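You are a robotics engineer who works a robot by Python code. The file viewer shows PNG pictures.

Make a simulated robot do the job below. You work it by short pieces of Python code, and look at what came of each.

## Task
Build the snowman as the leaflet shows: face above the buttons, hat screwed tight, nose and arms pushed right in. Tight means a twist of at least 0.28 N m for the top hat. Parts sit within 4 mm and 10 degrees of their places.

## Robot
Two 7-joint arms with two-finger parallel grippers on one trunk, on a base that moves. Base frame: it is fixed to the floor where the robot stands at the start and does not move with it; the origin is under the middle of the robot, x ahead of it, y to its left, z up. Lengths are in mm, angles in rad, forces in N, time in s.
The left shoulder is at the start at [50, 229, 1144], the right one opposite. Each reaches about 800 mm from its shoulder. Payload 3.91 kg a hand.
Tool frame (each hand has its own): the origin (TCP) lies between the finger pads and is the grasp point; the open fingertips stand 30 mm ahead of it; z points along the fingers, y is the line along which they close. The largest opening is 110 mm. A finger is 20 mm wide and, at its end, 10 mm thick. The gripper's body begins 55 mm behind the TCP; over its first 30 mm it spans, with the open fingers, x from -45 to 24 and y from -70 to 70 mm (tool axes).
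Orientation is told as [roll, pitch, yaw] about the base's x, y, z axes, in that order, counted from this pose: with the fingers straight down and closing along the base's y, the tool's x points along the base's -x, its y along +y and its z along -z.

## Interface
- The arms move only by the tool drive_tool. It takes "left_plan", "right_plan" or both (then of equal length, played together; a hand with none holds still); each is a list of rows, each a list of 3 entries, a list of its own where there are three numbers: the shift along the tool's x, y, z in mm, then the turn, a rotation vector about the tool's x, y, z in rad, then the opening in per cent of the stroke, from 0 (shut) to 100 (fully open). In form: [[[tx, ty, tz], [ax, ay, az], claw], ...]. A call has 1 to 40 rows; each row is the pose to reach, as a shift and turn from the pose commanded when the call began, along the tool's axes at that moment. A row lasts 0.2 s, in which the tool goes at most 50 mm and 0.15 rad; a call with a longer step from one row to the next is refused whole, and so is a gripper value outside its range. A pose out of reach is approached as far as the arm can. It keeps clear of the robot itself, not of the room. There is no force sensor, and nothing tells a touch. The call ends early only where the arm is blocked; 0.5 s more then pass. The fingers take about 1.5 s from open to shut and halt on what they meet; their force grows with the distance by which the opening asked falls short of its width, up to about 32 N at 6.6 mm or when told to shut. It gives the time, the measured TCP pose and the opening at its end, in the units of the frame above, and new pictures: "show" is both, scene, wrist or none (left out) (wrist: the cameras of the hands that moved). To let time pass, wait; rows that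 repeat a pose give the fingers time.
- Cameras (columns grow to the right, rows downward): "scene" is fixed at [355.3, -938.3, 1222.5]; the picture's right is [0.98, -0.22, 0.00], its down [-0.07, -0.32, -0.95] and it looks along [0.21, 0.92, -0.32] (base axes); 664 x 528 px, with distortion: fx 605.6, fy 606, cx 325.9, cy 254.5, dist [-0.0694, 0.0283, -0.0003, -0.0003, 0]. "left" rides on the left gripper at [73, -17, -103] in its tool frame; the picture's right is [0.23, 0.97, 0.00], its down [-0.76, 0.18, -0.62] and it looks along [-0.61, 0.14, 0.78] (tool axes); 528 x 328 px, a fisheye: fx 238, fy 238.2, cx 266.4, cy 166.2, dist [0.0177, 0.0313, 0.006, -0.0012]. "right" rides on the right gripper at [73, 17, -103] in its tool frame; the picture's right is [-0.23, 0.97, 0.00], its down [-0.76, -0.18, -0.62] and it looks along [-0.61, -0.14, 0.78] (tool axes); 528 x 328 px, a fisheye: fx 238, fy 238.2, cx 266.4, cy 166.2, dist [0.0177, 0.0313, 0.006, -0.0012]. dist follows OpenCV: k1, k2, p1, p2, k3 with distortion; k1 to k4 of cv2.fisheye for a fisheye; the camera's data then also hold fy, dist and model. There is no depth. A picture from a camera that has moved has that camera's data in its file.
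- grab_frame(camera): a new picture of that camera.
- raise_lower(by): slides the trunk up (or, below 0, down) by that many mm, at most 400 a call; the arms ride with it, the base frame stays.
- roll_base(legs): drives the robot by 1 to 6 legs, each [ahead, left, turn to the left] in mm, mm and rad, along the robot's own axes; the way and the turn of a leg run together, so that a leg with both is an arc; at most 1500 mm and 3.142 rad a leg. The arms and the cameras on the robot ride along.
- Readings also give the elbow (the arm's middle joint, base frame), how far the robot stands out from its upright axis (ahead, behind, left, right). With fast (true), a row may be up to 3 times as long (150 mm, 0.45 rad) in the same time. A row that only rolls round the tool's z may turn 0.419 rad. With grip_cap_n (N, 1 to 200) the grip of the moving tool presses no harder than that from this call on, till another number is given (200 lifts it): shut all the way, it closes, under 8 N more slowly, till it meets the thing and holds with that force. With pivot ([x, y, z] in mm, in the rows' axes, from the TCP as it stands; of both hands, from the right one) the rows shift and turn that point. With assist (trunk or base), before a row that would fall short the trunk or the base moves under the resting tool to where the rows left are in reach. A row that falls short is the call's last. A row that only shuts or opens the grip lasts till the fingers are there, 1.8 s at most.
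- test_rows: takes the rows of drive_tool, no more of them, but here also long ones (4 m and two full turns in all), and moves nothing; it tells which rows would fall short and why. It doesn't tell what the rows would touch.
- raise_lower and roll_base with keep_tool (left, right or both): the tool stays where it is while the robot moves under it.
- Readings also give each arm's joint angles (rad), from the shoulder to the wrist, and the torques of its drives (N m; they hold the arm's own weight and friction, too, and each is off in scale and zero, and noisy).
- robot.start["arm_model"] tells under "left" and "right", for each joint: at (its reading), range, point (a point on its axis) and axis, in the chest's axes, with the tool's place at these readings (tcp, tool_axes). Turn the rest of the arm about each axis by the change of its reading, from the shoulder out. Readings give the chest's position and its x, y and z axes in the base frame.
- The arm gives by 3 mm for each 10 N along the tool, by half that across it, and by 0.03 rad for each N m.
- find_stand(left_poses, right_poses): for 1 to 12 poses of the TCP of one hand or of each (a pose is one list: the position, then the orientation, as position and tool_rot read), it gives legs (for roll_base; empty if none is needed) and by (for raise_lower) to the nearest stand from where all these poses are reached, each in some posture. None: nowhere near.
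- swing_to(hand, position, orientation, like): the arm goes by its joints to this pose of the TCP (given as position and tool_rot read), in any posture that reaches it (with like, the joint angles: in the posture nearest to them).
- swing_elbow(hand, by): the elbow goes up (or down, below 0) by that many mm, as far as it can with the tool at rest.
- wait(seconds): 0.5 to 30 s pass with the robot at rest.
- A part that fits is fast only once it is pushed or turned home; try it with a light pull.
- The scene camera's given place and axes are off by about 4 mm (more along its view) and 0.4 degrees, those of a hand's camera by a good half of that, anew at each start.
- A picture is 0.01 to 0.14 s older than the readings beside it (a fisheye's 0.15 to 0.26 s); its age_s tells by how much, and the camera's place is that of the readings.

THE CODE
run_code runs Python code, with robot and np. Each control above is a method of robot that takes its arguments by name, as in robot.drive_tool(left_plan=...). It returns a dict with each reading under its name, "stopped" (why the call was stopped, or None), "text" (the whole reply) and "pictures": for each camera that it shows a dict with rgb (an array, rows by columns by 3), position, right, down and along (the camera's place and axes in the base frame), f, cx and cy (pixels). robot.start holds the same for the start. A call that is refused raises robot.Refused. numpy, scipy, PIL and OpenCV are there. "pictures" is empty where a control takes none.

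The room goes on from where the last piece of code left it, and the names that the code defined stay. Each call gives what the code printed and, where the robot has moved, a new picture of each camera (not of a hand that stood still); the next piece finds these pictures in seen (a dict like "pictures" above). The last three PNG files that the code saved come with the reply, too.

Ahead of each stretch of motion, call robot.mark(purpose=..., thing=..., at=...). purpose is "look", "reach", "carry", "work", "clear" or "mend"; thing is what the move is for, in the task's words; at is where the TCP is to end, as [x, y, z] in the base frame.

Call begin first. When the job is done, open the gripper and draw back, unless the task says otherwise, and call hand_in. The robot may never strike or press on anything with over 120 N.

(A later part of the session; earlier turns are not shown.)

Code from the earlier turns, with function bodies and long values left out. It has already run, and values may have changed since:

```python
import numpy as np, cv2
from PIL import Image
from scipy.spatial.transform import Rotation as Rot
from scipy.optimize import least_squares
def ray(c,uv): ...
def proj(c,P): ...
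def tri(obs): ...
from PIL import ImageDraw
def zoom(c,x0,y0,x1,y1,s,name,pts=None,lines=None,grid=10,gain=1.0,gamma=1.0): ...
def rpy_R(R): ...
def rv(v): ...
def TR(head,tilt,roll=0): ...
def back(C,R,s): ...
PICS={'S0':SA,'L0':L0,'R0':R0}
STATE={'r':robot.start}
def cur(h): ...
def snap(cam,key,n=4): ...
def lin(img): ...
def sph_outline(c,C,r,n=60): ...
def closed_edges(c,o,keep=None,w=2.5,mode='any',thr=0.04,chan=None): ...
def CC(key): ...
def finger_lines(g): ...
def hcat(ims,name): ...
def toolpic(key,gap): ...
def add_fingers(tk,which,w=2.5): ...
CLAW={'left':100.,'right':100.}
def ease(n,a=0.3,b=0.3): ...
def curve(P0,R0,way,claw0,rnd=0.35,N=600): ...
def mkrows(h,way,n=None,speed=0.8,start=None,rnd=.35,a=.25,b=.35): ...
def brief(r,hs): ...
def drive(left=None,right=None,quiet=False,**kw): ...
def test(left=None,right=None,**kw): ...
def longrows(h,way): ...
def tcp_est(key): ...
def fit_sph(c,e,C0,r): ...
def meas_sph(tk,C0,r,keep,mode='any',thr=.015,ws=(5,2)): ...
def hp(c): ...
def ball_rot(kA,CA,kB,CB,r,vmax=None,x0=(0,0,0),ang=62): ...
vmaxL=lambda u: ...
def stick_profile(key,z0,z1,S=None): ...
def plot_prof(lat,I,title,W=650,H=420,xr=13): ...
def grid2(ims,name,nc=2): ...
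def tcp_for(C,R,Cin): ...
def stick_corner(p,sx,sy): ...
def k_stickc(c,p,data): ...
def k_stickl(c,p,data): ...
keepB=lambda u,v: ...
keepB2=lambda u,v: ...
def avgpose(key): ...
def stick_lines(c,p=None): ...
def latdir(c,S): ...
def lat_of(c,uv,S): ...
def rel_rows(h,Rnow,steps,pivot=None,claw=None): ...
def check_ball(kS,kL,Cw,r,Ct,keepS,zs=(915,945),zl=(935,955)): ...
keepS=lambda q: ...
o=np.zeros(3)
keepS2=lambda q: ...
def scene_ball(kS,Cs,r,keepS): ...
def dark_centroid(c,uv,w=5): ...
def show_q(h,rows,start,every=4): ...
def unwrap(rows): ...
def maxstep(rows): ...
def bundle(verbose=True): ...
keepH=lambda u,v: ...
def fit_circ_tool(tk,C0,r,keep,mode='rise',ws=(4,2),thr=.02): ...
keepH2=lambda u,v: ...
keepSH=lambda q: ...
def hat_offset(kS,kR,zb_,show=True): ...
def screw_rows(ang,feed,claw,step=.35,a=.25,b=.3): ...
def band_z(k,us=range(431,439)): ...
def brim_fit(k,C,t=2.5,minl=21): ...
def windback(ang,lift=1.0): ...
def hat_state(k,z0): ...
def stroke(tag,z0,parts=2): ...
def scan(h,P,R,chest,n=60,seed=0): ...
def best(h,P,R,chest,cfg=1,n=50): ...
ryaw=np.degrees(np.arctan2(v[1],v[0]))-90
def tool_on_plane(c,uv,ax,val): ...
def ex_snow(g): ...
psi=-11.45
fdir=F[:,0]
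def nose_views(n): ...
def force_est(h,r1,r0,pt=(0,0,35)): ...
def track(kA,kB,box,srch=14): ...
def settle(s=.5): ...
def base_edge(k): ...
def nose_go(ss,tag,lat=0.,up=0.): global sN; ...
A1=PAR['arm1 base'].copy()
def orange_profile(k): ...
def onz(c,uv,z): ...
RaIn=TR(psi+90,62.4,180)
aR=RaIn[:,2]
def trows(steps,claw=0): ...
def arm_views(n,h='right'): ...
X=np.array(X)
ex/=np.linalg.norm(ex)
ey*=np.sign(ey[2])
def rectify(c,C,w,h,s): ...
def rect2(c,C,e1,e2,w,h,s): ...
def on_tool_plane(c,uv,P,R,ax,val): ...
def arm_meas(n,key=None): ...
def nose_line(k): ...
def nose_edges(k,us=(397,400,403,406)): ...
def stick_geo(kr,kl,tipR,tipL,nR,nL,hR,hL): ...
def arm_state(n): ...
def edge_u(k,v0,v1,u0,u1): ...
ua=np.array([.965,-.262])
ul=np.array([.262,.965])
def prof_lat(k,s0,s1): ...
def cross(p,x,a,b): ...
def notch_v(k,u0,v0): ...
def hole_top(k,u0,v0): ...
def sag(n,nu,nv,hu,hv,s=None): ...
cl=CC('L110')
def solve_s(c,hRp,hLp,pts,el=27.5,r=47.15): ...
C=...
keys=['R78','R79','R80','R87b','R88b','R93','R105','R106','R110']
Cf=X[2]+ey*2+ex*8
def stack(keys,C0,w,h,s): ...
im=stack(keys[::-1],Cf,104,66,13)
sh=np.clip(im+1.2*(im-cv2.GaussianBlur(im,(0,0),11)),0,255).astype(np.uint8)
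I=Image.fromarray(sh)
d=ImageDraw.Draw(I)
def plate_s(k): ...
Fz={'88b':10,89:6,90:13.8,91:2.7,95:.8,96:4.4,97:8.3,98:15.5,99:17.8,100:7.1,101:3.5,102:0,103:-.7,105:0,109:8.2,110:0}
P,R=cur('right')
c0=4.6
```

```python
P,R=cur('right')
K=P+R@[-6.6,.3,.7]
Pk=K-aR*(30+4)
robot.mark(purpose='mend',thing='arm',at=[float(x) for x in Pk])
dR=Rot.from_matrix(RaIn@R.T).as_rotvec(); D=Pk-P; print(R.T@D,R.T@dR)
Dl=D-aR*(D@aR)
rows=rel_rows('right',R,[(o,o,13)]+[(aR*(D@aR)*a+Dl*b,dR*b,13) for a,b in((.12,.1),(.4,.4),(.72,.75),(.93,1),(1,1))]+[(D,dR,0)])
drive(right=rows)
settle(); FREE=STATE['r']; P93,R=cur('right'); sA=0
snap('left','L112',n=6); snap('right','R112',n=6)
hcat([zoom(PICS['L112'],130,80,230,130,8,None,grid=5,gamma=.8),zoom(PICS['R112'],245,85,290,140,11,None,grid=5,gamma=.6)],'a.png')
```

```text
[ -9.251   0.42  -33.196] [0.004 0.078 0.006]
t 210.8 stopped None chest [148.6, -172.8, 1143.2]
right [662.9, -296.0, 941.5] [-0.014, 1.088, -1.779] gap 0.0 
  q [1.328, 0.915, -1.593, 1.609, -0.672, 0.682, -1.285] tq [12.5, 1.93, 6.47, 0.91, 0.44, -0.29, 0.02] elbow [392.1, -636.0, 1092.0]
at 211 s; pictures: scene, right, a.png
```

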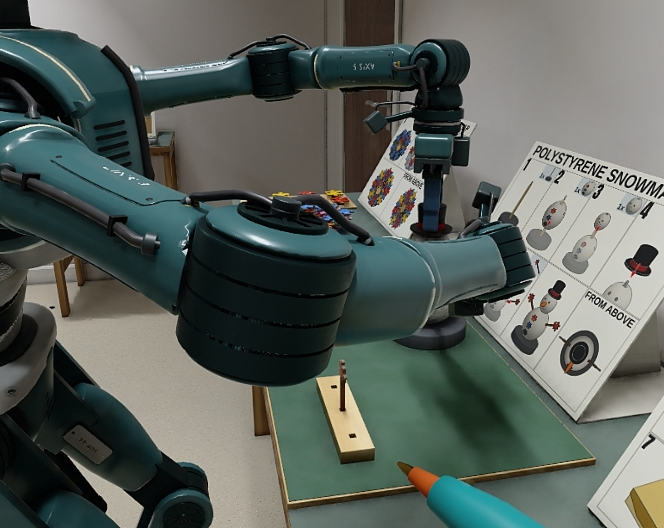

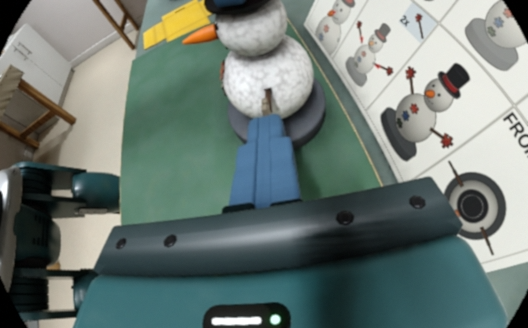

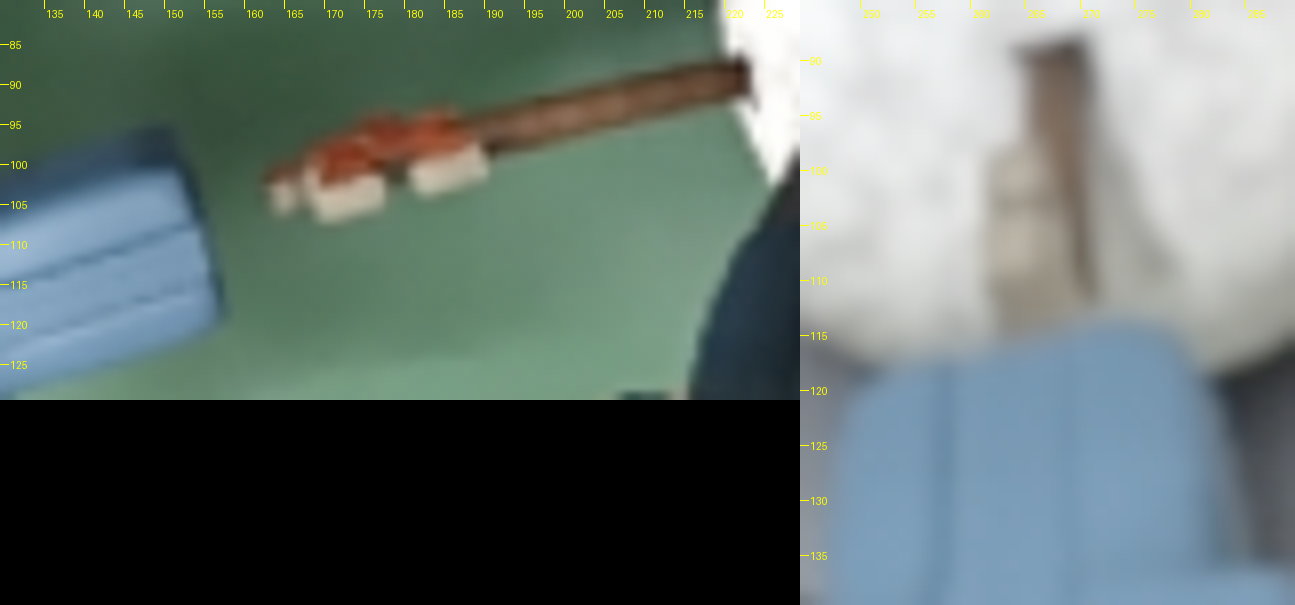

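```python
P,R=cur('right'); TIP=np.array([0,0,30.])
robot.mark(purpose='work',thing='arm',at=[float(x) for x in P+aR*10])
snap('scene','S112')
def plate_t(n):
    t,q=track('L112',f'L{n}',(167,92,192,108),srch=8); return round(float(t@ua/1.2),2),round(float(t@ul/1.2),2),q
for n,ss in((113,(2,5,8,11,13.5,15)),(114,(2,4)),(115,(2,3.5)),(116,(1.5,3))):
    drive(right=rel_rows('right',R,[(aR*s-R[:,1]*(.8 if n==113 else 0),o,0) for s in ss]),quiet=True); sA+=ss[-1]
    f=arm_state(n); snap('scene',f'S{n}')
    print('    plate along, across',plate_t(n),'stand in scene',track('S112',f'S{n}',(384,322,470,352))[0],'left force',np.round(force_est('left',STATE['r'],FREE),1))
    if f[2]>28: break
hcat([zoom(PICS[f'L{n}'],130,80,230,130,8,None,grid=5,gamma=.8),zoom(PICS[f'R{n}'],245,85,290,140,11,None,grid=5,gamma=.6)],'a.png')
```

```text
113 cmd 15 read [0.6 0.8 9.8] force [-0.2  1.  13.5] body in L (array([0., 0.]), 1.0) [688.7, -172.6, 1007.7] 0.0
    plate along, across (1.65, 0.67, 0.91) stand in scene [1.75  0.375] left force [-2.2 -1.1  0.9]
114 cmd 19 read [-1.2  1.9 11.7] force [-0.9  0.8 20. ] body in L (array([0., 0.]), 1.0) [688.8, -170.2, 1007.5] 0.0
    plate along, across (1.59, 1.3, 0.93) stand in scene [2.5  0.25] left force [-1.1 -4.   0.3]
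115 cmd 22.5 read [-0.3  1.4 11.9] force [-0.9  1.2 25.2] body in L (array([0.   , 0.125]), 1.0) [689.8, -170.8, 1007.2] 0.0
    plate along, across (1.53, 1.93, 0.91) stand in scene [2.875 0.   ] left force [-1.5 -6.3  0.6]
116 cmd 25.5 read [ 0.2  3.3 14.4] force [-1.   0.7 28.5] body in L (array([-0.125,  0.   ]), 1.0) [688.6, -168.9, 1008.0] 0.0
    plate along, across (1.55, 2.25, 0.91) stand in scene [ 3.    -0.375] left force [-3.  -7.7  1.6]
at 215 s; pictures: scene, right, left, a.png
```

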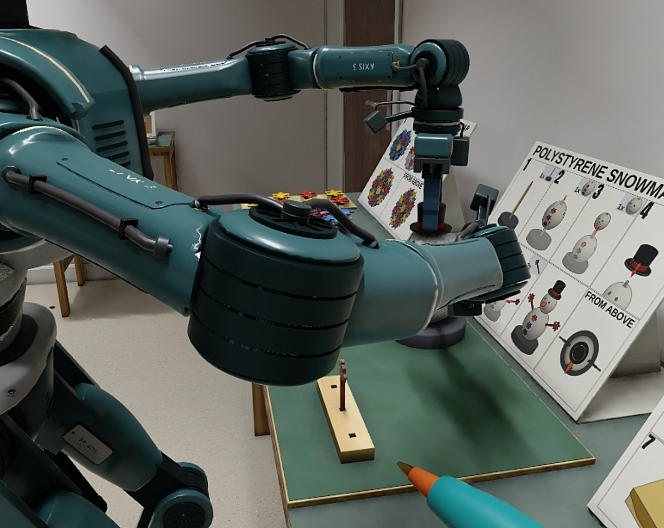

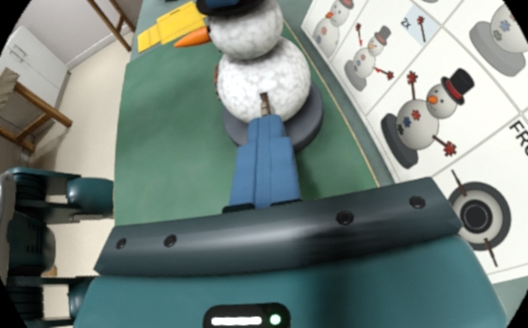

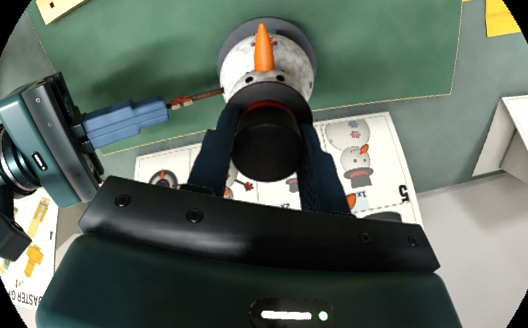

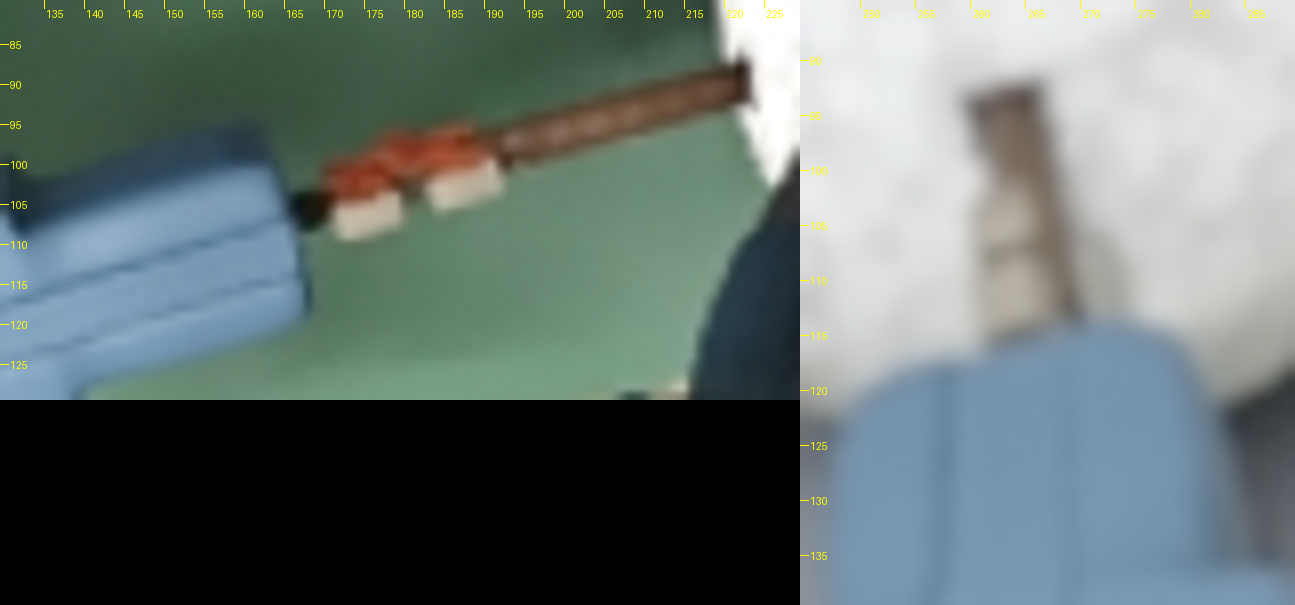

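```python
P,R=cur('right')
robot.mark(purpose='clear',thing='arm',at=[float(x) for x in P-aR*6])
drive(right=rel_rows('right',R,[(-aR*s,o,0) for s in(3,9,15,18.5)]),quiet=True); sA-=18.5
settle()
f=arm_state(117); snap('scene','S117'); snap('left','L117',n=8); snap('right','R117',n=8)
print('    plate along, across',plate_t(117),'stand in scene',track('S112','S117',(384,335,470,352))[0],'left force',np.round(force_est('left',STATE['r'],FREE),1))
hcat([zoom(PICS[k],150,80,230,120,8,None,grid=5,gamma=.8) for k in('L112','L117')],'a.png')
hcat([zoom(PICS[k],250,82,285,122,13,None,grid=5,gamma=.7) for k in('R112','R116','R117')],'b.png')
```

```text
117 cmd 7.0 read [ 0.1 -1.1  8.9] force [0.  0.1 0.6] body in L (array([0., 0.]), 1.0) [691.1, -170.7, 1008.5] 0.0
    plate along, across (1.27, -0.3, 0.96) stand in scene [ 0.125 -1.   ] left force [-0.6 -4.4 -0.7]
at 216 s; pictures: scene, right, a.png, b.png
```

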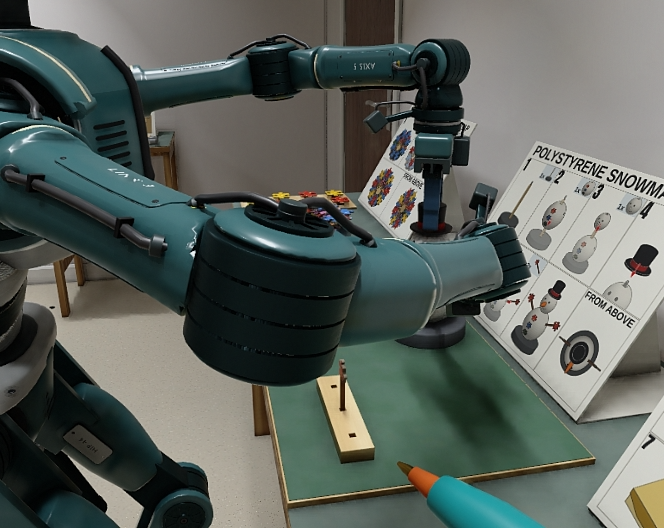

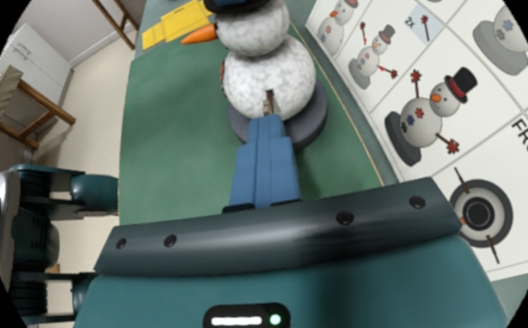

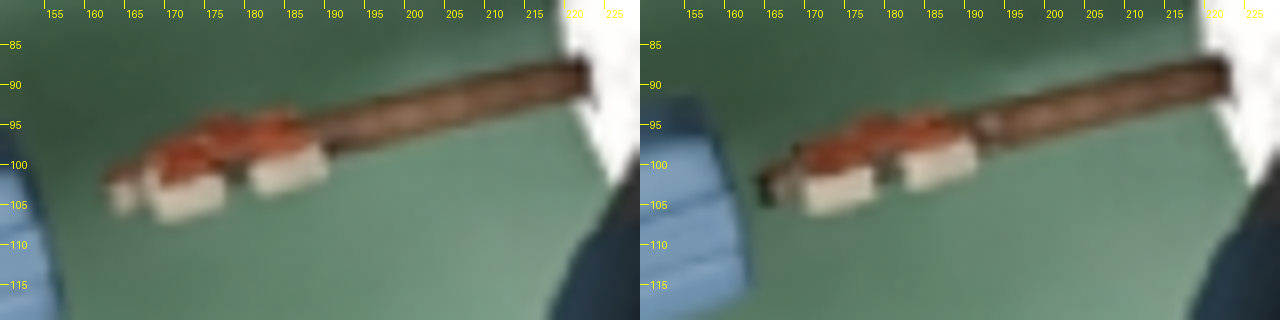

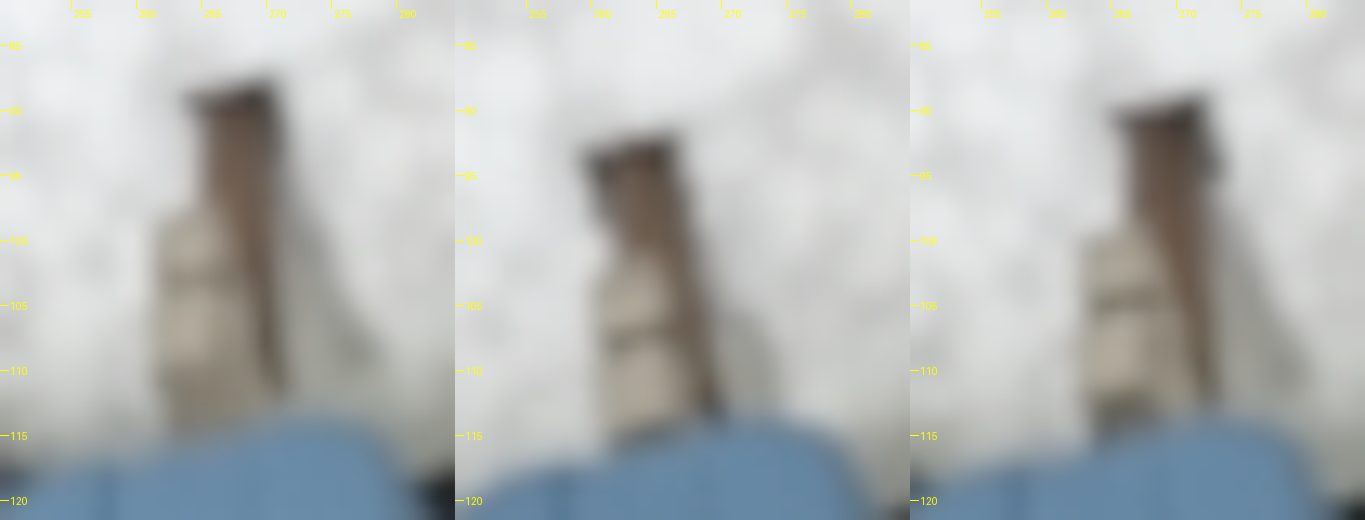

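```python
C0=np.array([0,-255.,0])+0; m_=X.mean(0); Cl=m_+ex*((np.array([830,-250,875.])-m_)@ex)+ey*75
best=[]
for k in PICS:
    if k[0] in'LR' and 'tcp' in PICS[k]:
        c=CC(k); uv=proj(c,np.array([822,-200.,865])); 
        if 30<uv[0]<500 and 20<uv[1]<300: best.append((round(np.linalg.norm(c['position']-[822,-200.,865])),k,np.round(uv)))
print(sorted(best,key=lambda x:x[0])[:40])
Image.fromarray(rectify(CC('S0'),Cl,400,300,3.3)).save('a.png')
P6=m_+ex*((np.array([822,-172,865.])-m_)@ex)+ey*15
im=stack(['R78','R79','R93','R106','R112'],P6,110,130,8); sh=np.clip(im+1.0*(im-cv2.GaussianBlur(im,(0,0),8)),0,255).astype(np.uint8); Image.fromarray(sh).save('b.png')
```

```text
[(257, 'R99', array([402.,  77.])), (257, 'R101', array([404.,  78.])), (257, 'R110', array([405.,  73.])), (258, 'R100', array([403.,  76.])), (258, 'R102', array([403.,  77.])), (259, 'L13', array([326., 163.])), (259, 'L14', array([326., 164.])), (259, 'R91', array([402.,  73.])), (259, 'R109', array([403.,  72.])), (259, 'R111', array([402.,  71.])), (260, 'R96', array([401.,  75.])), (260, 'R98', array([400.,  75.])), (260, 'R103', array([404.,  76.])), (260, 'R105', array([403.,  75.])), (261, 'R88', array([400.,  76.])), (261, 'R88b', array([400.,  76.])), (261, 'R89', array([402.,  74.])), (261, 'R90', array([402.,  74.])), (261, 'R95', array([401.,  76.])), (261, 'R97', array([401.,  75.])), (264, 'R87', array([400.,  76.])), (264, 'R87b', array([400.,  76.])), (264, 'R92', array([400.,  73.])), (265, 'R86', array([398.,  74.])), (266, 'R85', array([398.,  74.])), (267, 'R44', array([236., 131.])), (267, 'R84', array([397.,  73.])), (269, 'R26', array([238., 128.])), (270, 'R83', array([397.,  72.])), (272, 'R82', array([394.,  71.])), (274, 'R81', array([394.,  70.])), (275, 'R108', array([394.,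  64.])), (276, 'R114', array([391.,  67.])), (276, 'R115', array([390.,  68.])), (276, 'R116', array([391.,  68.])), (279, 'R80', array([391.,  68.])), (279, 'R94', array([392.,  68.])), (279, 'R107', array([390.,  65.])), (279, 'R113', array([392.,  66.])), (280, 'R117', array([395.,  66.]))]
at 216 s; pictures: a.png, b.png
```

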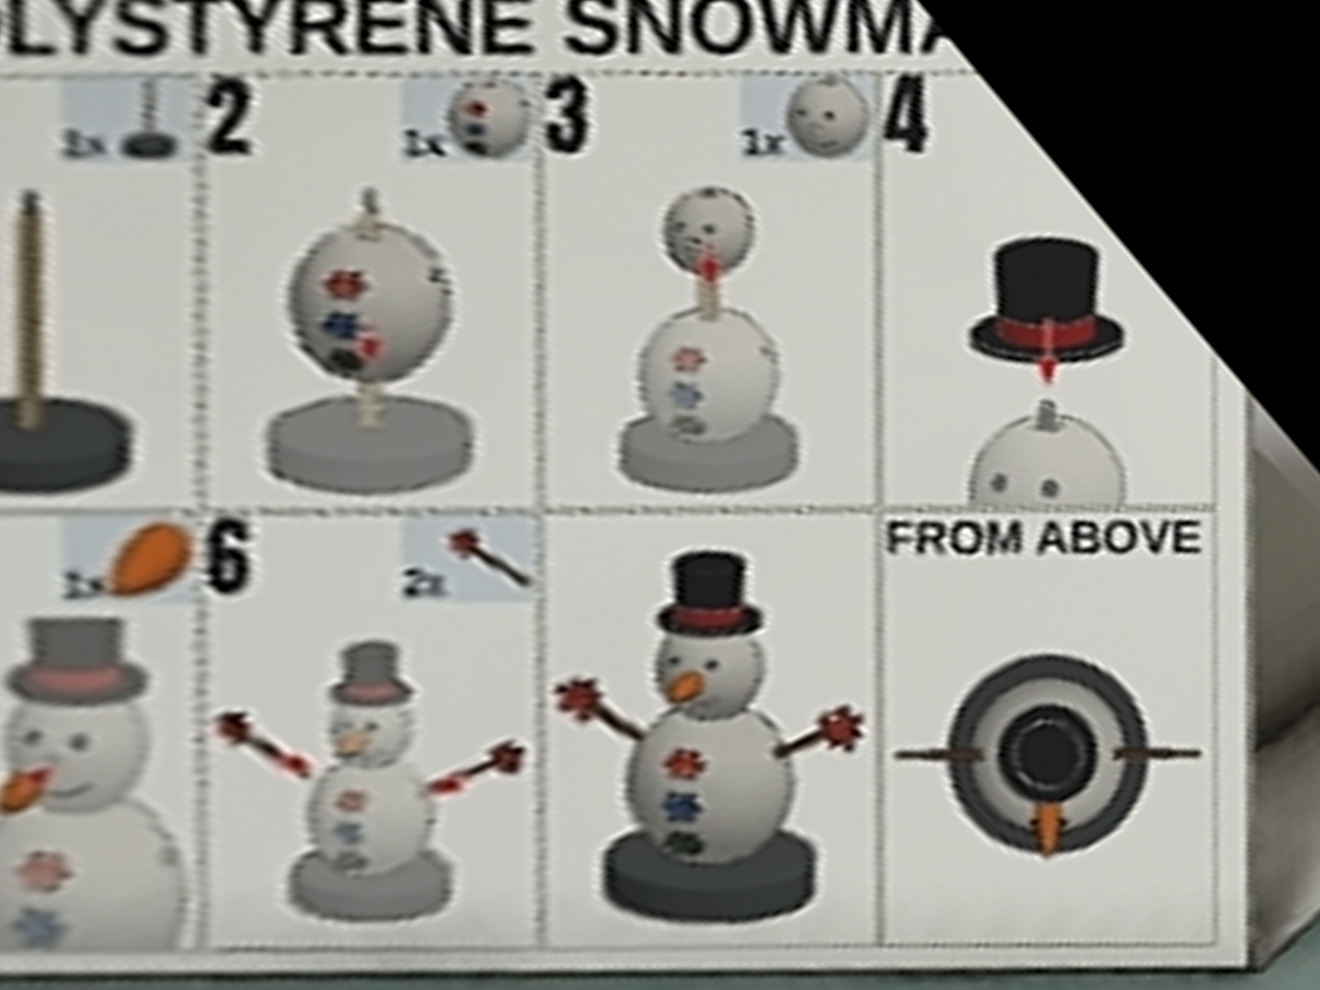

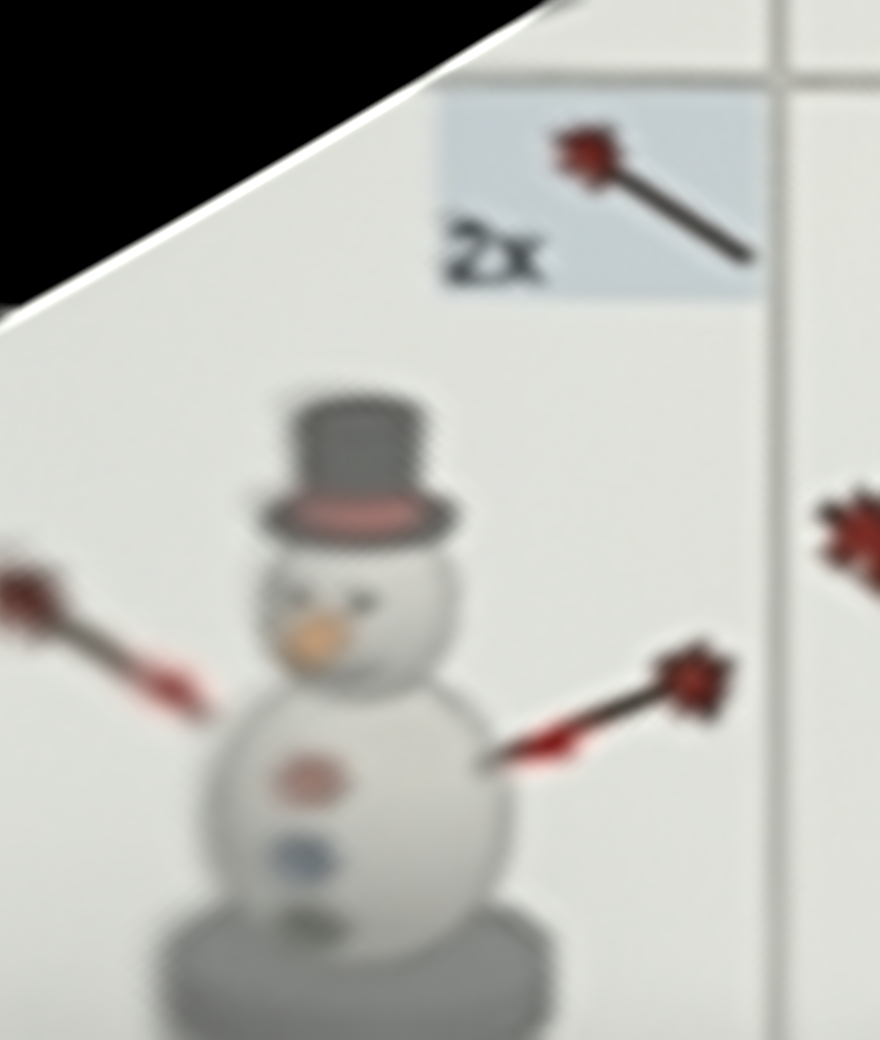

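```python
sag(112,264,103,268,88,s=43.3); sag(117,266,105,269,90,s=42.0); print(plate_s('L112'),plate_s('L117'))
PL,RL=cur('left'); PR,RR=cur('right'); print(PL,PR,STATE['r']['left_joint angles'],STATE['r']['left_elbow'])
Rb=TR(ryaw+90,3.8); Pb=np.array([509.6,-370.4,899.5])
wayL=[(PL+[0,0,52],RL,52),(np.array([590.,-290,1035]),TR(30,2),35),(back(Pb,Rb,55),Rb,20),(Pb,Rb,20)]
CLAW['left']=52
rowsL=mkrows('left',wayL,speed=.85,rnd=.35,b=.35,a=.2); CLAW['left']=0
Pst=np.array([712.,-352,985])
rowsR=mkrows('right',[(PR-aR*30,RR,0),(Pst,RR,0)],n=8,rnd=.5); rowsR+=[rowsR[-1]]*(len(rowsL)-8)
print(len(rowsL),maxstep(rowsL),maxstep(rowsR))
for a,b in zip(rowsL,rowsR):
    P=PL+RL@a[0]; R_=RL@rv(np.array(a[1])); print(np.round(P),'cam',np.round(P+R_@[73,-17,-103]),round(a[2]),'| right',np.round(PR+RR@b[0]))
r=test(left=rowsL,right=rowsR)
```

```text
112 notch v 103.1 hole top v 87.7 stand-out 43.3 notch height over the hole axis 7.52 side -2.08
117 notch v 104.7 hole top v 89.18 stand-out 42.0 notch height over the hole axis 7.62 side -1.5
(array([-16.47, -15.56, -13.77,  -2.72,  -0.69,  10.38,  13.7 ]), np.float64(-1.54)) (array([-11.86,  -1.46,   1.01,  12.66,  12.86]), np.float64(-1.79))
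[ 691.1 -170.7 1008.5] [ 663.5 -288.1  937.6] [1.696, 0.099, -1.595, 1.08, -1.461, 1.625, -2.632] [506.5, 67.5, 1182.4]
23 (np.float64(22.169969293553027), np.float64(0.12660927055916749)) (np.float64(16.57392306204052), np.float64(0.0))
[ 691. -171. 1022.] cam [ 618. -153. 1125.] 52 | right [ 662. -294.  941.]
[ 691. -171. 1044.] cam [ 618. -153. 1147.] 52 | right [ 660. -307.  948.]
[ 687. -176. 1059.] cam [ 613. -162. 1162.] 51 | right [ 665. -318.  955.]
[ 674. -190. 1056.] cam [ 599. -185. 1159.] 49 | right [ 676. -327.  963.]
[ 662. -206. 1053.] cam [ 586. -210. 1155.] 47 | right [ 689. -335.  970.]
[ 649. -221. 1050.] cam [ 573. -234. 1152.] 45 | right [ 701. -344.  978.]
[ 636. -236. 1047.] cam [ 562. -259. 1148.] 43 | right [ 708. -350.  983.]
[ 623. -251. 1043.] cam [ 553. -283. 1144.] 41 | right [ 712. -352.  985.]
[ 611. -265. 1039.] cam [ 544. -306. 1140.] 38 | right [ 712. -352.  985.]
[ 599. -279. 1034.] cam [ 538. -328. 1135.] 36 | right [ 712. -352.  985.]
[ 587. -292. 1027.] cam [ 532. -348. 1128.] 34 | right [ 712. -352.  985.]
[ 576. -304. 1020.] cam [ 529. -367. 1120.] 32 | right [ 712. -352.  985.]
[ 566. -315. 1011.] cam [ 526. -384. 1110.] 30 | right [ 712. -352.  985.]
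[ 556. -326. 1000.] cam [ 525. -400. 1100.] 29 | right [ 712. -352.  985.]
[ 545. -337.  990.] cam [ 524. -414. 1089.] 27 | right [ 712. -352.  985.]
[ 535. -347.  980.] cam [ 523. -427. 1079.] 25 | right [ 712. -352.  985.]
[ 526. -357.  971.] cam [ 523. -438. 1069.] 23 | right [ 712. -352.  985.]
[ 518. -365.  963.] cam [ 523. -446. 1061.] 22 | right [ 712. -352.  985.]
[ 511. -372.  954.] cam [ 523. -452. 1052.] 20 | right [ 712. -352.  985.]
[ 510. -373.  937.] cam [ 523. -453. 1035.] 20 | right [ 712. -352.  985.]
[ 510. -372.  920.] cam [ 523. -452. 1018.] 20 | right [ 712. -352.  985.]
[ 510. -371.  907.] cam [ 523. -451. 1005.] 20 | right [ 712. -352.  985.]
[ 510. -370.  900.] cam [ 523. -451.  997.] 20 | right [ 712. -352.  985.]
every row is in reach
at 216 s; pictures: scene
```

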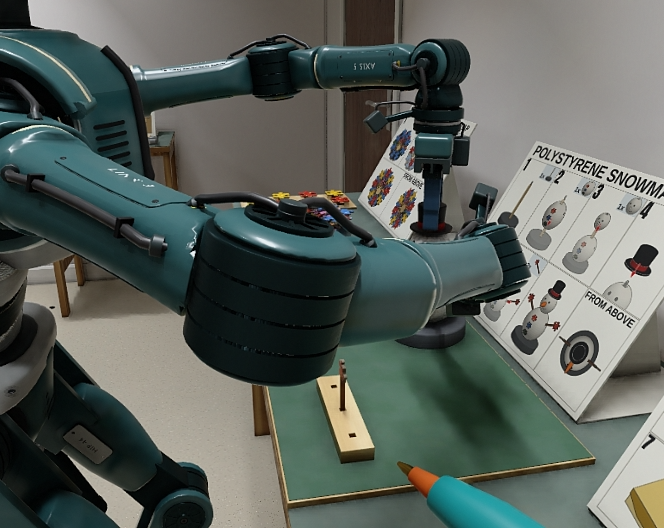

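```python
robot.mark(purpose='clear',thing='top hat',at=[float(x) for x in PL+[0,0,50]])
drive(left=[[[0,0,0],[0,0,0],52]],quiet=True)
robot.mark(purpose='reach',thing='arm',at=[float(x) for x in Pb])
drive(left=rowsL,right=rowsR)
settle()
snap('left','L118',n=6);snap('scene','S118');snap('right','R118',n=6)
g=STATE['r']['left_finger_gap']; ct=CC(toolpic('L118',g))
hcat([zoom(ct,225,80,310,180,8,None,lines=[proj(ct,L) for L in finger_lines(g)],gamma=.7),zoom(CC('S118'),315,335,370,420,9,None,grid=5,gamma=.7)],'a.png')
```

```text
t 222.1 stopped None chest [148.4, -172.4, 1144.8]
left [506.0, -373.6, 900.9] [0.005, -0.051, 1.524] gap 22.3 
  q [1.552, -0.414, -1.74, 1.115, -1.515, 1.47, -0.091] tq [12.26, -0.69, 5.89, -1.19, 0.0, -0.1, -0.13] elbow [477.4, -90.7, 1135.2]
right [712.8, -352.7, 984.9] [-0.012, 1.089, -1.78] gap 0.0 
  q [1.408, 0.89, -1.545, 1.346, -0.588, 0.941, -1.349] tq [13.37, 0.78, 6.26, 0.17, 0.71, -0.14, -0.03] elbow [405.8, -631.3, 1112.2]
at 223 s; pictures: scene, right, left, a.png
```

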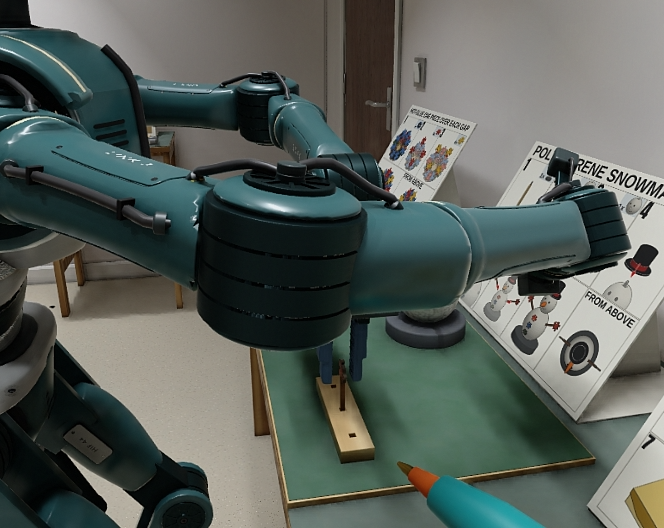

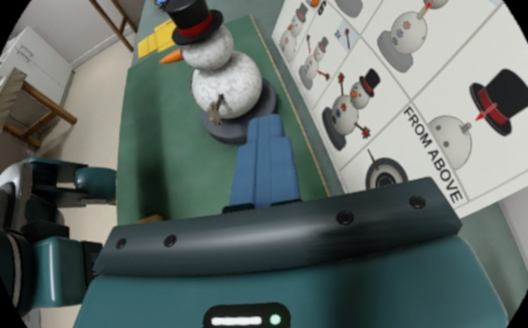

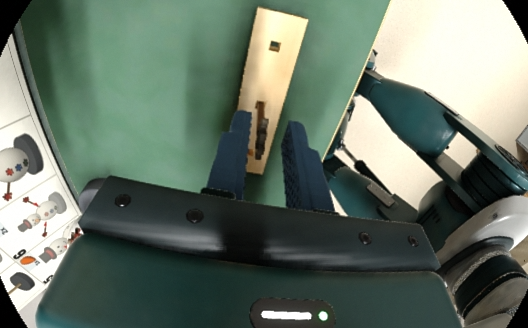

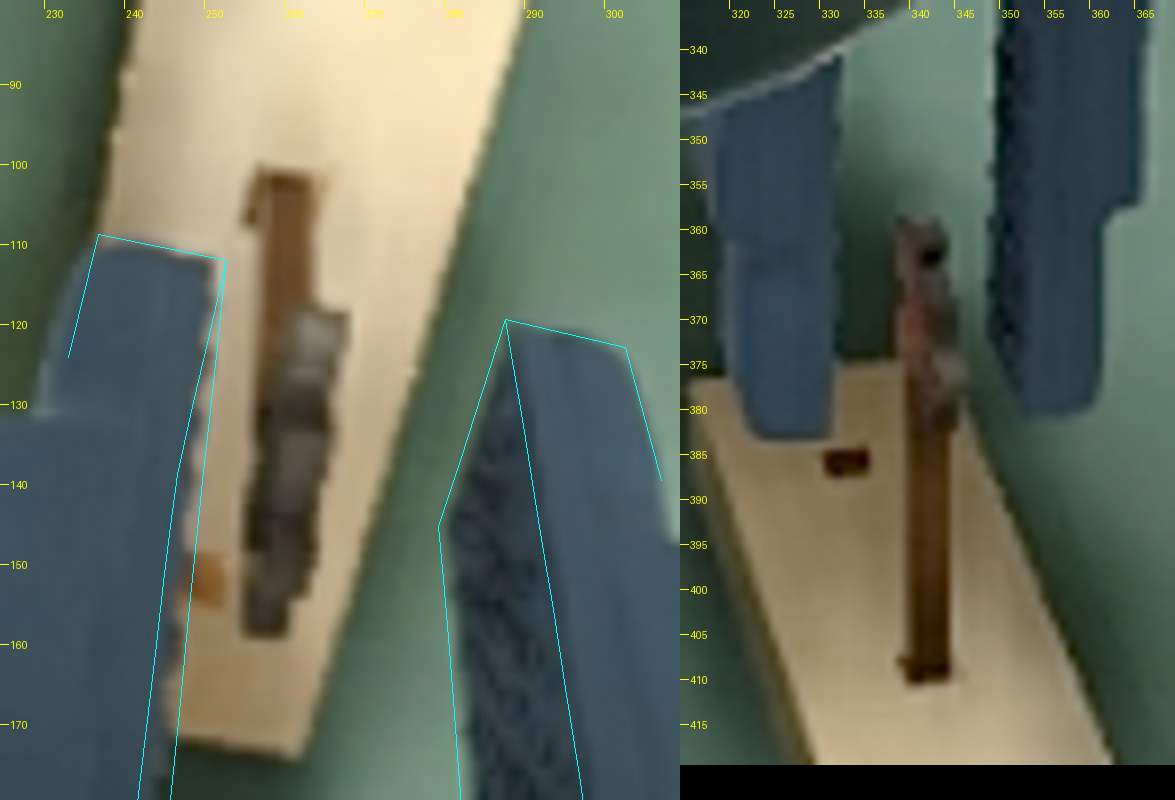

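```python
ct=CC('TL118')
print('base',tool_on_plane(ct,(260,104.6),2,77.5))
for uv,z in[((264.3,120.5),23),((263.5,125),19),((262.5,134),8),((261.5,143),8),((260,153),13),((257.5,158),31)]: print(uv,z,tool_on_plane(ct,uv,2,z))
print('fingers',tool_on_plane(ct,(251.3,112),2,30),tool_on_plane(ct,(288.3,120),2,30))
P,R_=avgpose('L118'); print(P,rpy_R(R_),'stick base in tool',R_.T@(A1-P),'plate centre',R_.T@(np.array([509.7,-369.3,877])-P))
cs=CC('S118'); cl=CC('L118')
for nm,a,b in[('base',(342,408.8),(260,104.6)),('top knob',(341.3,359.7),(262,138)),('side knob',(343.8,375),(264.2,122))]:
    X_,e=tri([(cs,a),(cl,b)]); print(nm,X_,e,R_.T@(X_-P))
```

```text
base [-4.573 -4.382 77.5  ]
(264.3, 120.5) 23 [ 9.375 -3.707 23.   ]
(263.5, 125) 19 [ 8.41  -3.937 19.   ]
(262.5, 134) 8 [ 8.699 -4.467  8.   ]
(261.5, 143) 8 [ 2.904 -3.712  8.   ]
(260, 153) 13 [-7.393 -2.382 13.   ]
(257.5, 158) 31 [-24.45   -0.763  31.   ]
fingers [  9.794 -12.058  30.   ] [ 9.747 11.637 30.   ]
[ 506.36  -372.678  901.291] [ 0.004 -0.052  1.52 ] stick base in tool [-2.959 -4.05  78.234] plate centre [-2.281 -3.259 24.43 ]
base [ 510.911 -362.317  822.078] [array([0.4, 0.1]), array([0.4, 0.3])] [-6.46  -4.331 79.639]
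top knob [ 508.354 -375.917  892.989] [array([2.3, 1.1]), array([3.6, 3.4])] [ 3.558 -2.189  8.12 ]
side knob [ 509.076 -377.414  875.603] [array([0.7, 0.3]), array([1. , 0.8])] [ 5.916 -3.056 25.404]
at 223 s; pictures: none, as the robot has not moved
```

```python
P,R=cur('left')
d=np.array([-3.4,-3.4,2.])
robot.mark(purpose='reach',thing='arm',at=[float(x) for x in P+R@d])
drive(left=[[list(d*.65),[0,-.008,0],16],[list(d),[0,-.013,0],12],[list(d),[0,-.013,0],0]])
snap('left','L119');snap('scene','S119')
g=STATE['r']['left_finger_gap']; ct=CC(toolpic('L119',g))
print(track('S118','S119',(338,442,378,466)),tool_on_plane(ct,(266,101),2,75.5))
hcat([zoom(ct,235,80,300,160,9,None,pts=proj(ct,np.array([[0,0,z] for z in(40,50,60,75.5)])),gamma=.7,grid=5),zoom(CC('S119'),315,335,370,420,9,None,grid=5,gamma=.7)],'a.png')
```

```text
t 223.7 stopped None chest [148.4, -172.4, 1144.8]
left [509.4, -370.4, 899.4] [0.005, -0.067, 1.522] gap 4.1 
  q [1.553, -0.412, -1.745, 1.108, -1.513, 1.478, -0.098] tq [12.24, 0.4, 6.1, -0.74, -0.08, -0.08, -0.07] elbow [476.7, -88.1, 1134.4]
(array([0., 0.]), 1.0) [ 0.496 -0.535 75.5  ]
at 224 s; pictures: scene, left, a.png
```

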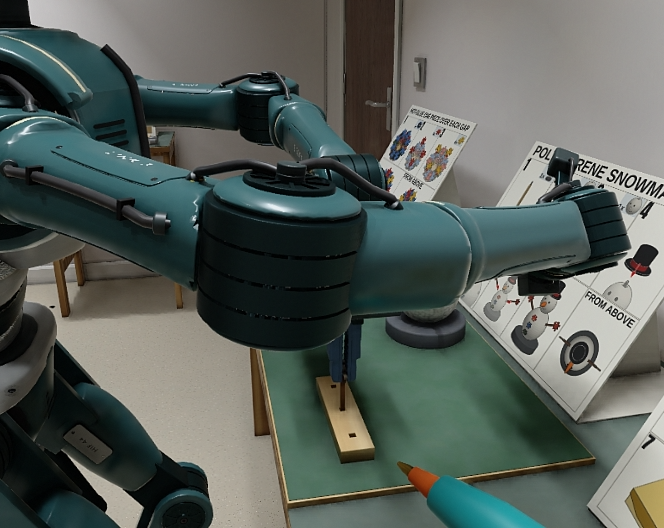

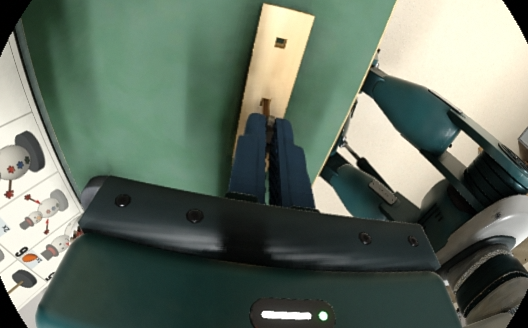

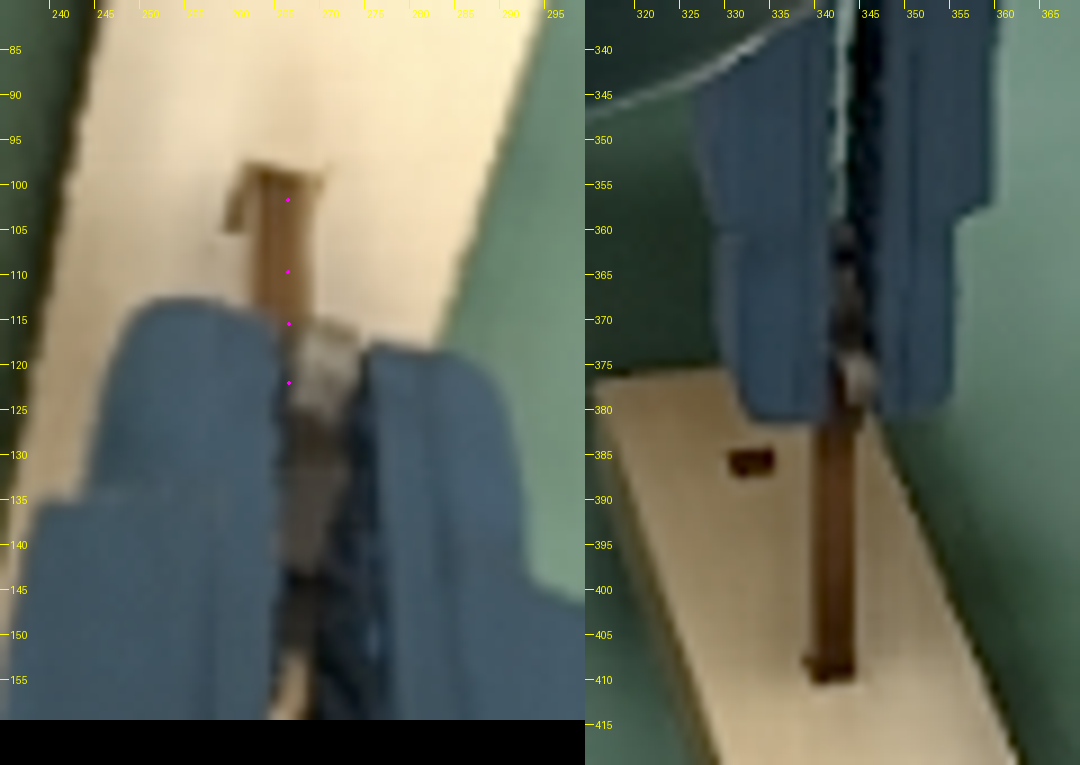

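```python
cr=CC('R118'); Cb=np.array([691.3,-169.3,875.])
for w in(4,2):
    oR=sph_outline(cr,Cb,47.3,120); m=oR.mean(0)
    eR=closed_edges(cr,oR,lambda u,v:(v>m[1]-12)and(u>m[0]+8 or u<m[0]-26),w,'any',.02)
    def res(x):
        v=np.r_[x,875.]-cr['position']; D=np.linalg.norm(v); return (np.arccos(ray(cr,eR)@v/D)-np.arcsin(46.6/D))*D
    Cb=np.r_[least_squares(res,Cb[:2],loss='soft_l1',f_scale=.5).x,875.]
print(Cb,track('S77','S119',(384,330,470,352)))
Cb=np.array([691.2,-169.8,875.])
RbIn=TR(psi-90,62.4,180); aL=RbIn[:,2]; HL=Cb-aL*47.15; TIPL=np.array([.3,-.4,90.])
PpreL=HL-aL*17-RbIn@TIPL; print(HL,PpreL)
PL,RL=cur('left'); PR,RR=cur('right')
def slerp(A,B,t): return Rot.from_rotvec(Rot.from_matrix(B@A.T).as_rotvec()*t).as_matrix()@A
wayL=[(PL+[0,-1.5,48],RL,0),(np.array([545.,-130,975]),slerp(RL,RbIn,.5),0),(np.array([665.,0,975]),slerp(RL,RbIn,.9),0),(PpreL-aL*25,RbIn,0),(PpreL,RbIn,0)]
rowsL=mkrows('left',wayL,n=24,rnd=.4,a=.3,b=.35)
Rh=TR(psi,80,180); Ph=back(Cb,Rh,18)
wayR=[(np.array([590.,-335,965]),TR(50,68,180),55),(np.array([560.,-190,905]),TR(2,78,180),100),(back(Cb,Rh,88),Rh,100),(back(Cb,Rh,60),Rh,100)]
rowsR=mkrows('right',wayR,n=19,rnd=.45); rowsR=[[[0,0,0],[0,0,0],0]]*8+rowsR; rowsL+=[rowsL[-1]]*(len(rowsR)-len(rowsL))
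print(len(rowsL),maxstep(rowsL),maxstep(rowsR))
def hand_pts(P,R,g,cy):
    q=[[x,s*(g/2+t),z] for s in(-1,1) for x in(-10,10) for t in(0,10) for z in(30,0,-30,-55)]+[[x,y,z] for x in(-45,-10,24) for y in(-70,-35,0,35,70) for z in(-55,-85,-115)]+[[73+a,cy+b,-103+c_] for a in(-18,18) for b in(-18,18) for c_ in(-30,5)]+[[45*np.cos(t),45*np.sin(t),z] for t in np.arange(0,6.28,.785) for z in(-140,-180,-220,-260)]
    return P+np.array(q,float)@R.T
uR=-aR; SN=np.array([Cb+uR*s for s in(60,75,90,103)]+[Cb+[0,0,69.6]-fdir*s for s in(30,45,63)]+[Cb+[0,0,z] for z in(100,128)])
for a,b in zip(rowsL,rowsR):
    P=PL+RL@a[0]; R_=RL@rv(np.array(a[1])); Q=PR+RR@b[0]; S_=RR@rv(np.array(b[1]))
    hl=np.vstack([hand_pts(P,R_,4,-17),[P+R_@[0,0,z] for z in(50,70,90)]]); hr=hand_pts(Q,S_,b[2]*1.1,17)
    dd=lambda A,B:np.linalg.norm(A[:,None]-B[None],axis=2).min()
    print(np.round(P),'tip',np.round(P+R_@TIPL),'| R',np.round(Q),round(b[2]),'| hands',round(dd(hl,hr)),'L-parts',round(dd(hl,SN)),'L-body',round(dd(hl,Cb[None])-47),'R-parts',round(dd(hr,SN)),'R-body',round(dd(hr,Cb[None])-47),'R low',round(hr[:,2].min()))
r=test(left=rowsL,right=rowsR)
```

```text
[ 690.064 -167.556  875.   ] (array([-0.375, -1.25 ]), 0.97)
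[ 699.495 -128.847  896.844] [717.954 -35.695 946.151]
27 (np.float64(30.943834762238392), np.float64(0.08146853318783903)) (np.float64(26.36909901978987), np.float64(0.11452772083207007))
[ 509. -371.  906.] tip [ 510. -365.  816.] | R [ 713. -353.  985.] 0 | hands 52 L-parts 124 L-body 168 R-parts 87 R-body 135 R low 962
[ 509. -371.  916.] tip [ 510. -365.  826.] | R [ 713. -353.  985.] 0 | hands 52 L-parts 128 L-body 173 R-parts 87 R-body 135 R low 962
[ 509. -371.  931.] tip [ 510. -366.  841.] | R [ 713. -353.  985.] 0 | hands 52 L-parts 135 L-body 180 R-parts 87 R-body 135 R low 962
[ 510. -366.  945.] tip [ 510. -361.  855.] | R [ 713. -353.  985.] 0 | hands 54 L-parts 138 L-body 182 R-parts 87 R-body 135 R low 962
[ 513. -346.  950.] tip [ 513. -346.  860.] | R [ 713. -353.  985.] 0 | hands 54 L-parts 128 L-body 168 R-parts 87 R-body 135 R low 962
[ 517. -319.  953.] tip [ 516. -324.  864.] | R [ 713. -353.  985.] 0 | hands 61 L-parts 117 L-body 148 R-parts 87 R-body 135 R low 962
[ 522. -288.  957.] tip [ 520. -300.  868.] | R [ 713. -353.  985.] 0 | hands 82 L-parts 109 L-body 129 R-parts 87 R-body 135 R low 962
[ 526. -258.  960.] tip [ 523. -276.  872.] | R [ 713. -353.  985.] 0 | hands 101 L-parts 83 L-body 115 R-parts 87 R-body 135 R low 962
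[ 531. -227.  964.] tip [ 527. -252.  877.] | R [ 705. -352.  984.] 3 | hands 117 L-parts 65 L-body 106 R-parts 82 R-body 133 R low 961
[ 535. -197.  967.] tip [ 530. -228.  883.] | R [ 692. -350.  982.] 9 | hands 139 L-parts 61 L-body 105 R-parts 75 R-body 129 R low 959
[ 542. -168.  970.] tip [ 536. -205.  889.] | R [ 673. -347.  979.] 18 | hands 156 L-parts 72 L-body 106 R-parts 69 R-body 125 R low 956
[ 552. -140.  973.] tip [ 545. -183.  894.] | R [ 649. -343.  974.] 29 | hands 162 L-parts 68 L-body 100 R-parts 70 R-body 124 R low 953
[ 566. -114.  974.] tip [ 558. -163.  899.] | R [ 623. -338.  970.] 41 | hands 156 L-parts 59 L-body 89 R-parts 77 R-body 124 R low 948
[583. -89. 975.] tip [ 574. -144.  904.] | R [ 604. -329.  964.] 51 | hands 149 L-parts 57 L-body 77 R-parts 79 R-body 122 R low 943
[604. -66. 975.] tip [ 593. -126.  909.] | R [ 590. -316.  957.] 59 | hands 145 L-parts 60 L-body 66 R-parts 76 R-body 115 R low 934
[625. -44. 975.] tip [ 613. -109.  914.] | R [ 582. -298.  950.] 66 | hands 143 L-parts 60 L-body 60 R-parts 70 R-body 103 R low 925
[646. -21. 975.] tip [633. -90. 919.] | R [ 578. -279.  942.] 72 | hands 142 L-parts 72 L-body 61 R-parts 63 R-body 89 R low 915
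[666.  -6. 973.] tip [652. -79. 923.] | R [ 574. -260.  934.] 78 | hands 139 L-parts 84 L-body 63 R-parts 59 R-body 78 R low 905
[686.  -5. 969.] tip [672. -81. 921.] | R [ 570. -240.  926.] 84 | hands 131 L-parts 87 L-body 56 R-parts 54 R-body 70 R low 896
[705. -10. 963.] tip [690. -87. 919.] | R [ 566. -221.  918.] 90 | hands 126 L-parts 86 L-body 47 R-parts 50 R-body 65 R low 887
[719. -14. 958.] tip [703. -93. 916.] | R [ 563. -201.  910.] 96 | hands 123 L-parts 87 L-body 41 R-parts 53 R-body 63 R low 878
[720. -23. 953.] tip [ 705. -102.  911.] | R [ 570. -184.  903.] 99 | hands 104 L-parts 83 L-body 32 R-parts 55 R-body 55 R low 870
[719. -31. 949.] tip [ 703. -109.  907.] | R [ 586. -169.  897.] 100 | hands 80 L-parts 78 L-body 23 R-parts 60 R-body 43 R low 863
[718. -36. 946.] tip [ 702. -114.  905.] | R [ 600. -158.  892.] 100 | hands 63 L-parts 76 L-body 17 R-parts 60 R-body 35 R low 858
[718. -36. 946.] tip [ 702. -114.  905.] | R [ 614. -154.  889.] 100 | hands 48 L-parts 76 L-body 17 R-parts 48 R-body 28 R low 854
[718. -36. 946.] tip [ 702. -114.  905.] | R [ 626. -157.  887.] 100 | hands 37 L-parts 76 L-body 17 R-parts 37 R-body 20 R low 852
[718. -36. 946.] tip [ 702. -114.  905.] | R [ 633. -158.  885.] 100 | hands 31 L-parts 76 L-body 17 R-parts 31 R-body 16 R low 851
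every row is in reach
at 224 s; pictures: scene
```

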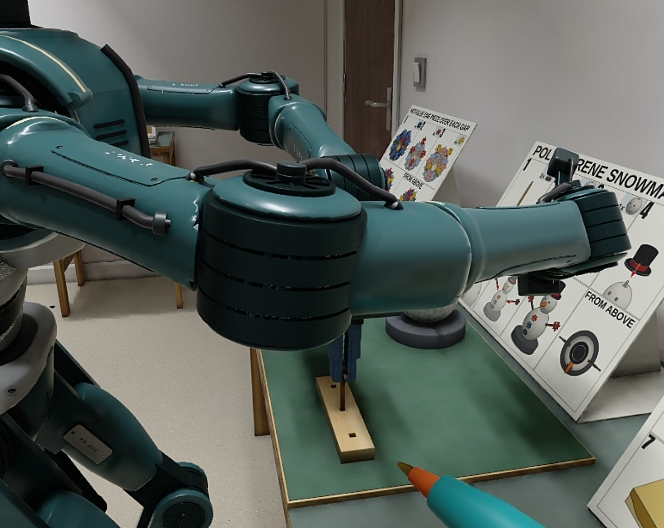

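```python
Cb=np.array([691.0,-168.4,875.]); HL=Cb-aL*47.15; PpreL=HL-aL*17-RbIn@TIPL
wayL=[(PL+[0,-1.5,48],RL,0),(np.array([545.,-130,975]),slerp(RL,RbIn,.5),0),(np.array([665.,0,975]),slerp(RL,RbIn,.9),0),(PpreL-aL*25,RbIn,0),(PpreL,RbIn,0)]
rowsL=mkrows('left',wayL,n=24,rnd=.4,a=.3,b=.35)
wayR=[(np.array([590.,-335,965]),TR(50,68,180),55),(np.array([560.,-190,905]),TR(2,78,180),100),(back(Cb,Rh,88),Rh,100),(back(Cb,Rh,60),Rh,100)]
rowsR=mkrows('right',wayR,n=19,rnd=.45); rowsR=[[[0,0,0],[0,0,0],0]]*8+rowsR; rowsL+=[rowsL[-1]]*(len(rowsR)-len(rowsL))
robot.mark(purpose='carry',thing='arm',at=[float(x) for x in PpreL])
drive(left=rowsL,right=rowsR)
settle()
snap('left','L120',n=6);snap('scene','S120');snap('right','R120',n=6)
Image.fromarray(PICS['R120']['rgb']).resize((1584,984),Image.BICUBIC).save('a.png')
ct=CC(toolpic('L120',4.1))
zoom(ct,235,60,300,135,12,'b.png',pts=proj(ct,np.array([TIPL+[0,0,z] for z in(0,5,10,17)])),gamma=1,grid=5)
```

```text
t 229.8 stopped None chest [148.4, -172.5, 1144.0]
left [716.7, -32.9, 946.4] [-0.006, 1.093, 1.367] gap 4.1 
  q [1.21, 0.557, -1.187, 0.908, -0.829, 1.454, -1.566] tq [16.63, 1.93, 5.79, 1.2, 0.94, 0.02, -0.17] elbow [458.5, 199.5, 1056.3]
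right [633.8, -157.7, 884.8] [-0.01, 1.399, 2.929] gap 110.0 
  q [1.166, 0.056, -1.922, 1.658, -0.169, -1.866, -1.187] tq [10.95, -1.92, 5.09, 1.48, -0.95, -0.26, 0.01] elbow [479.5, -404.1, 1017.7]
at 230 s; pictures: scene, right, left, a.png, b.png
```

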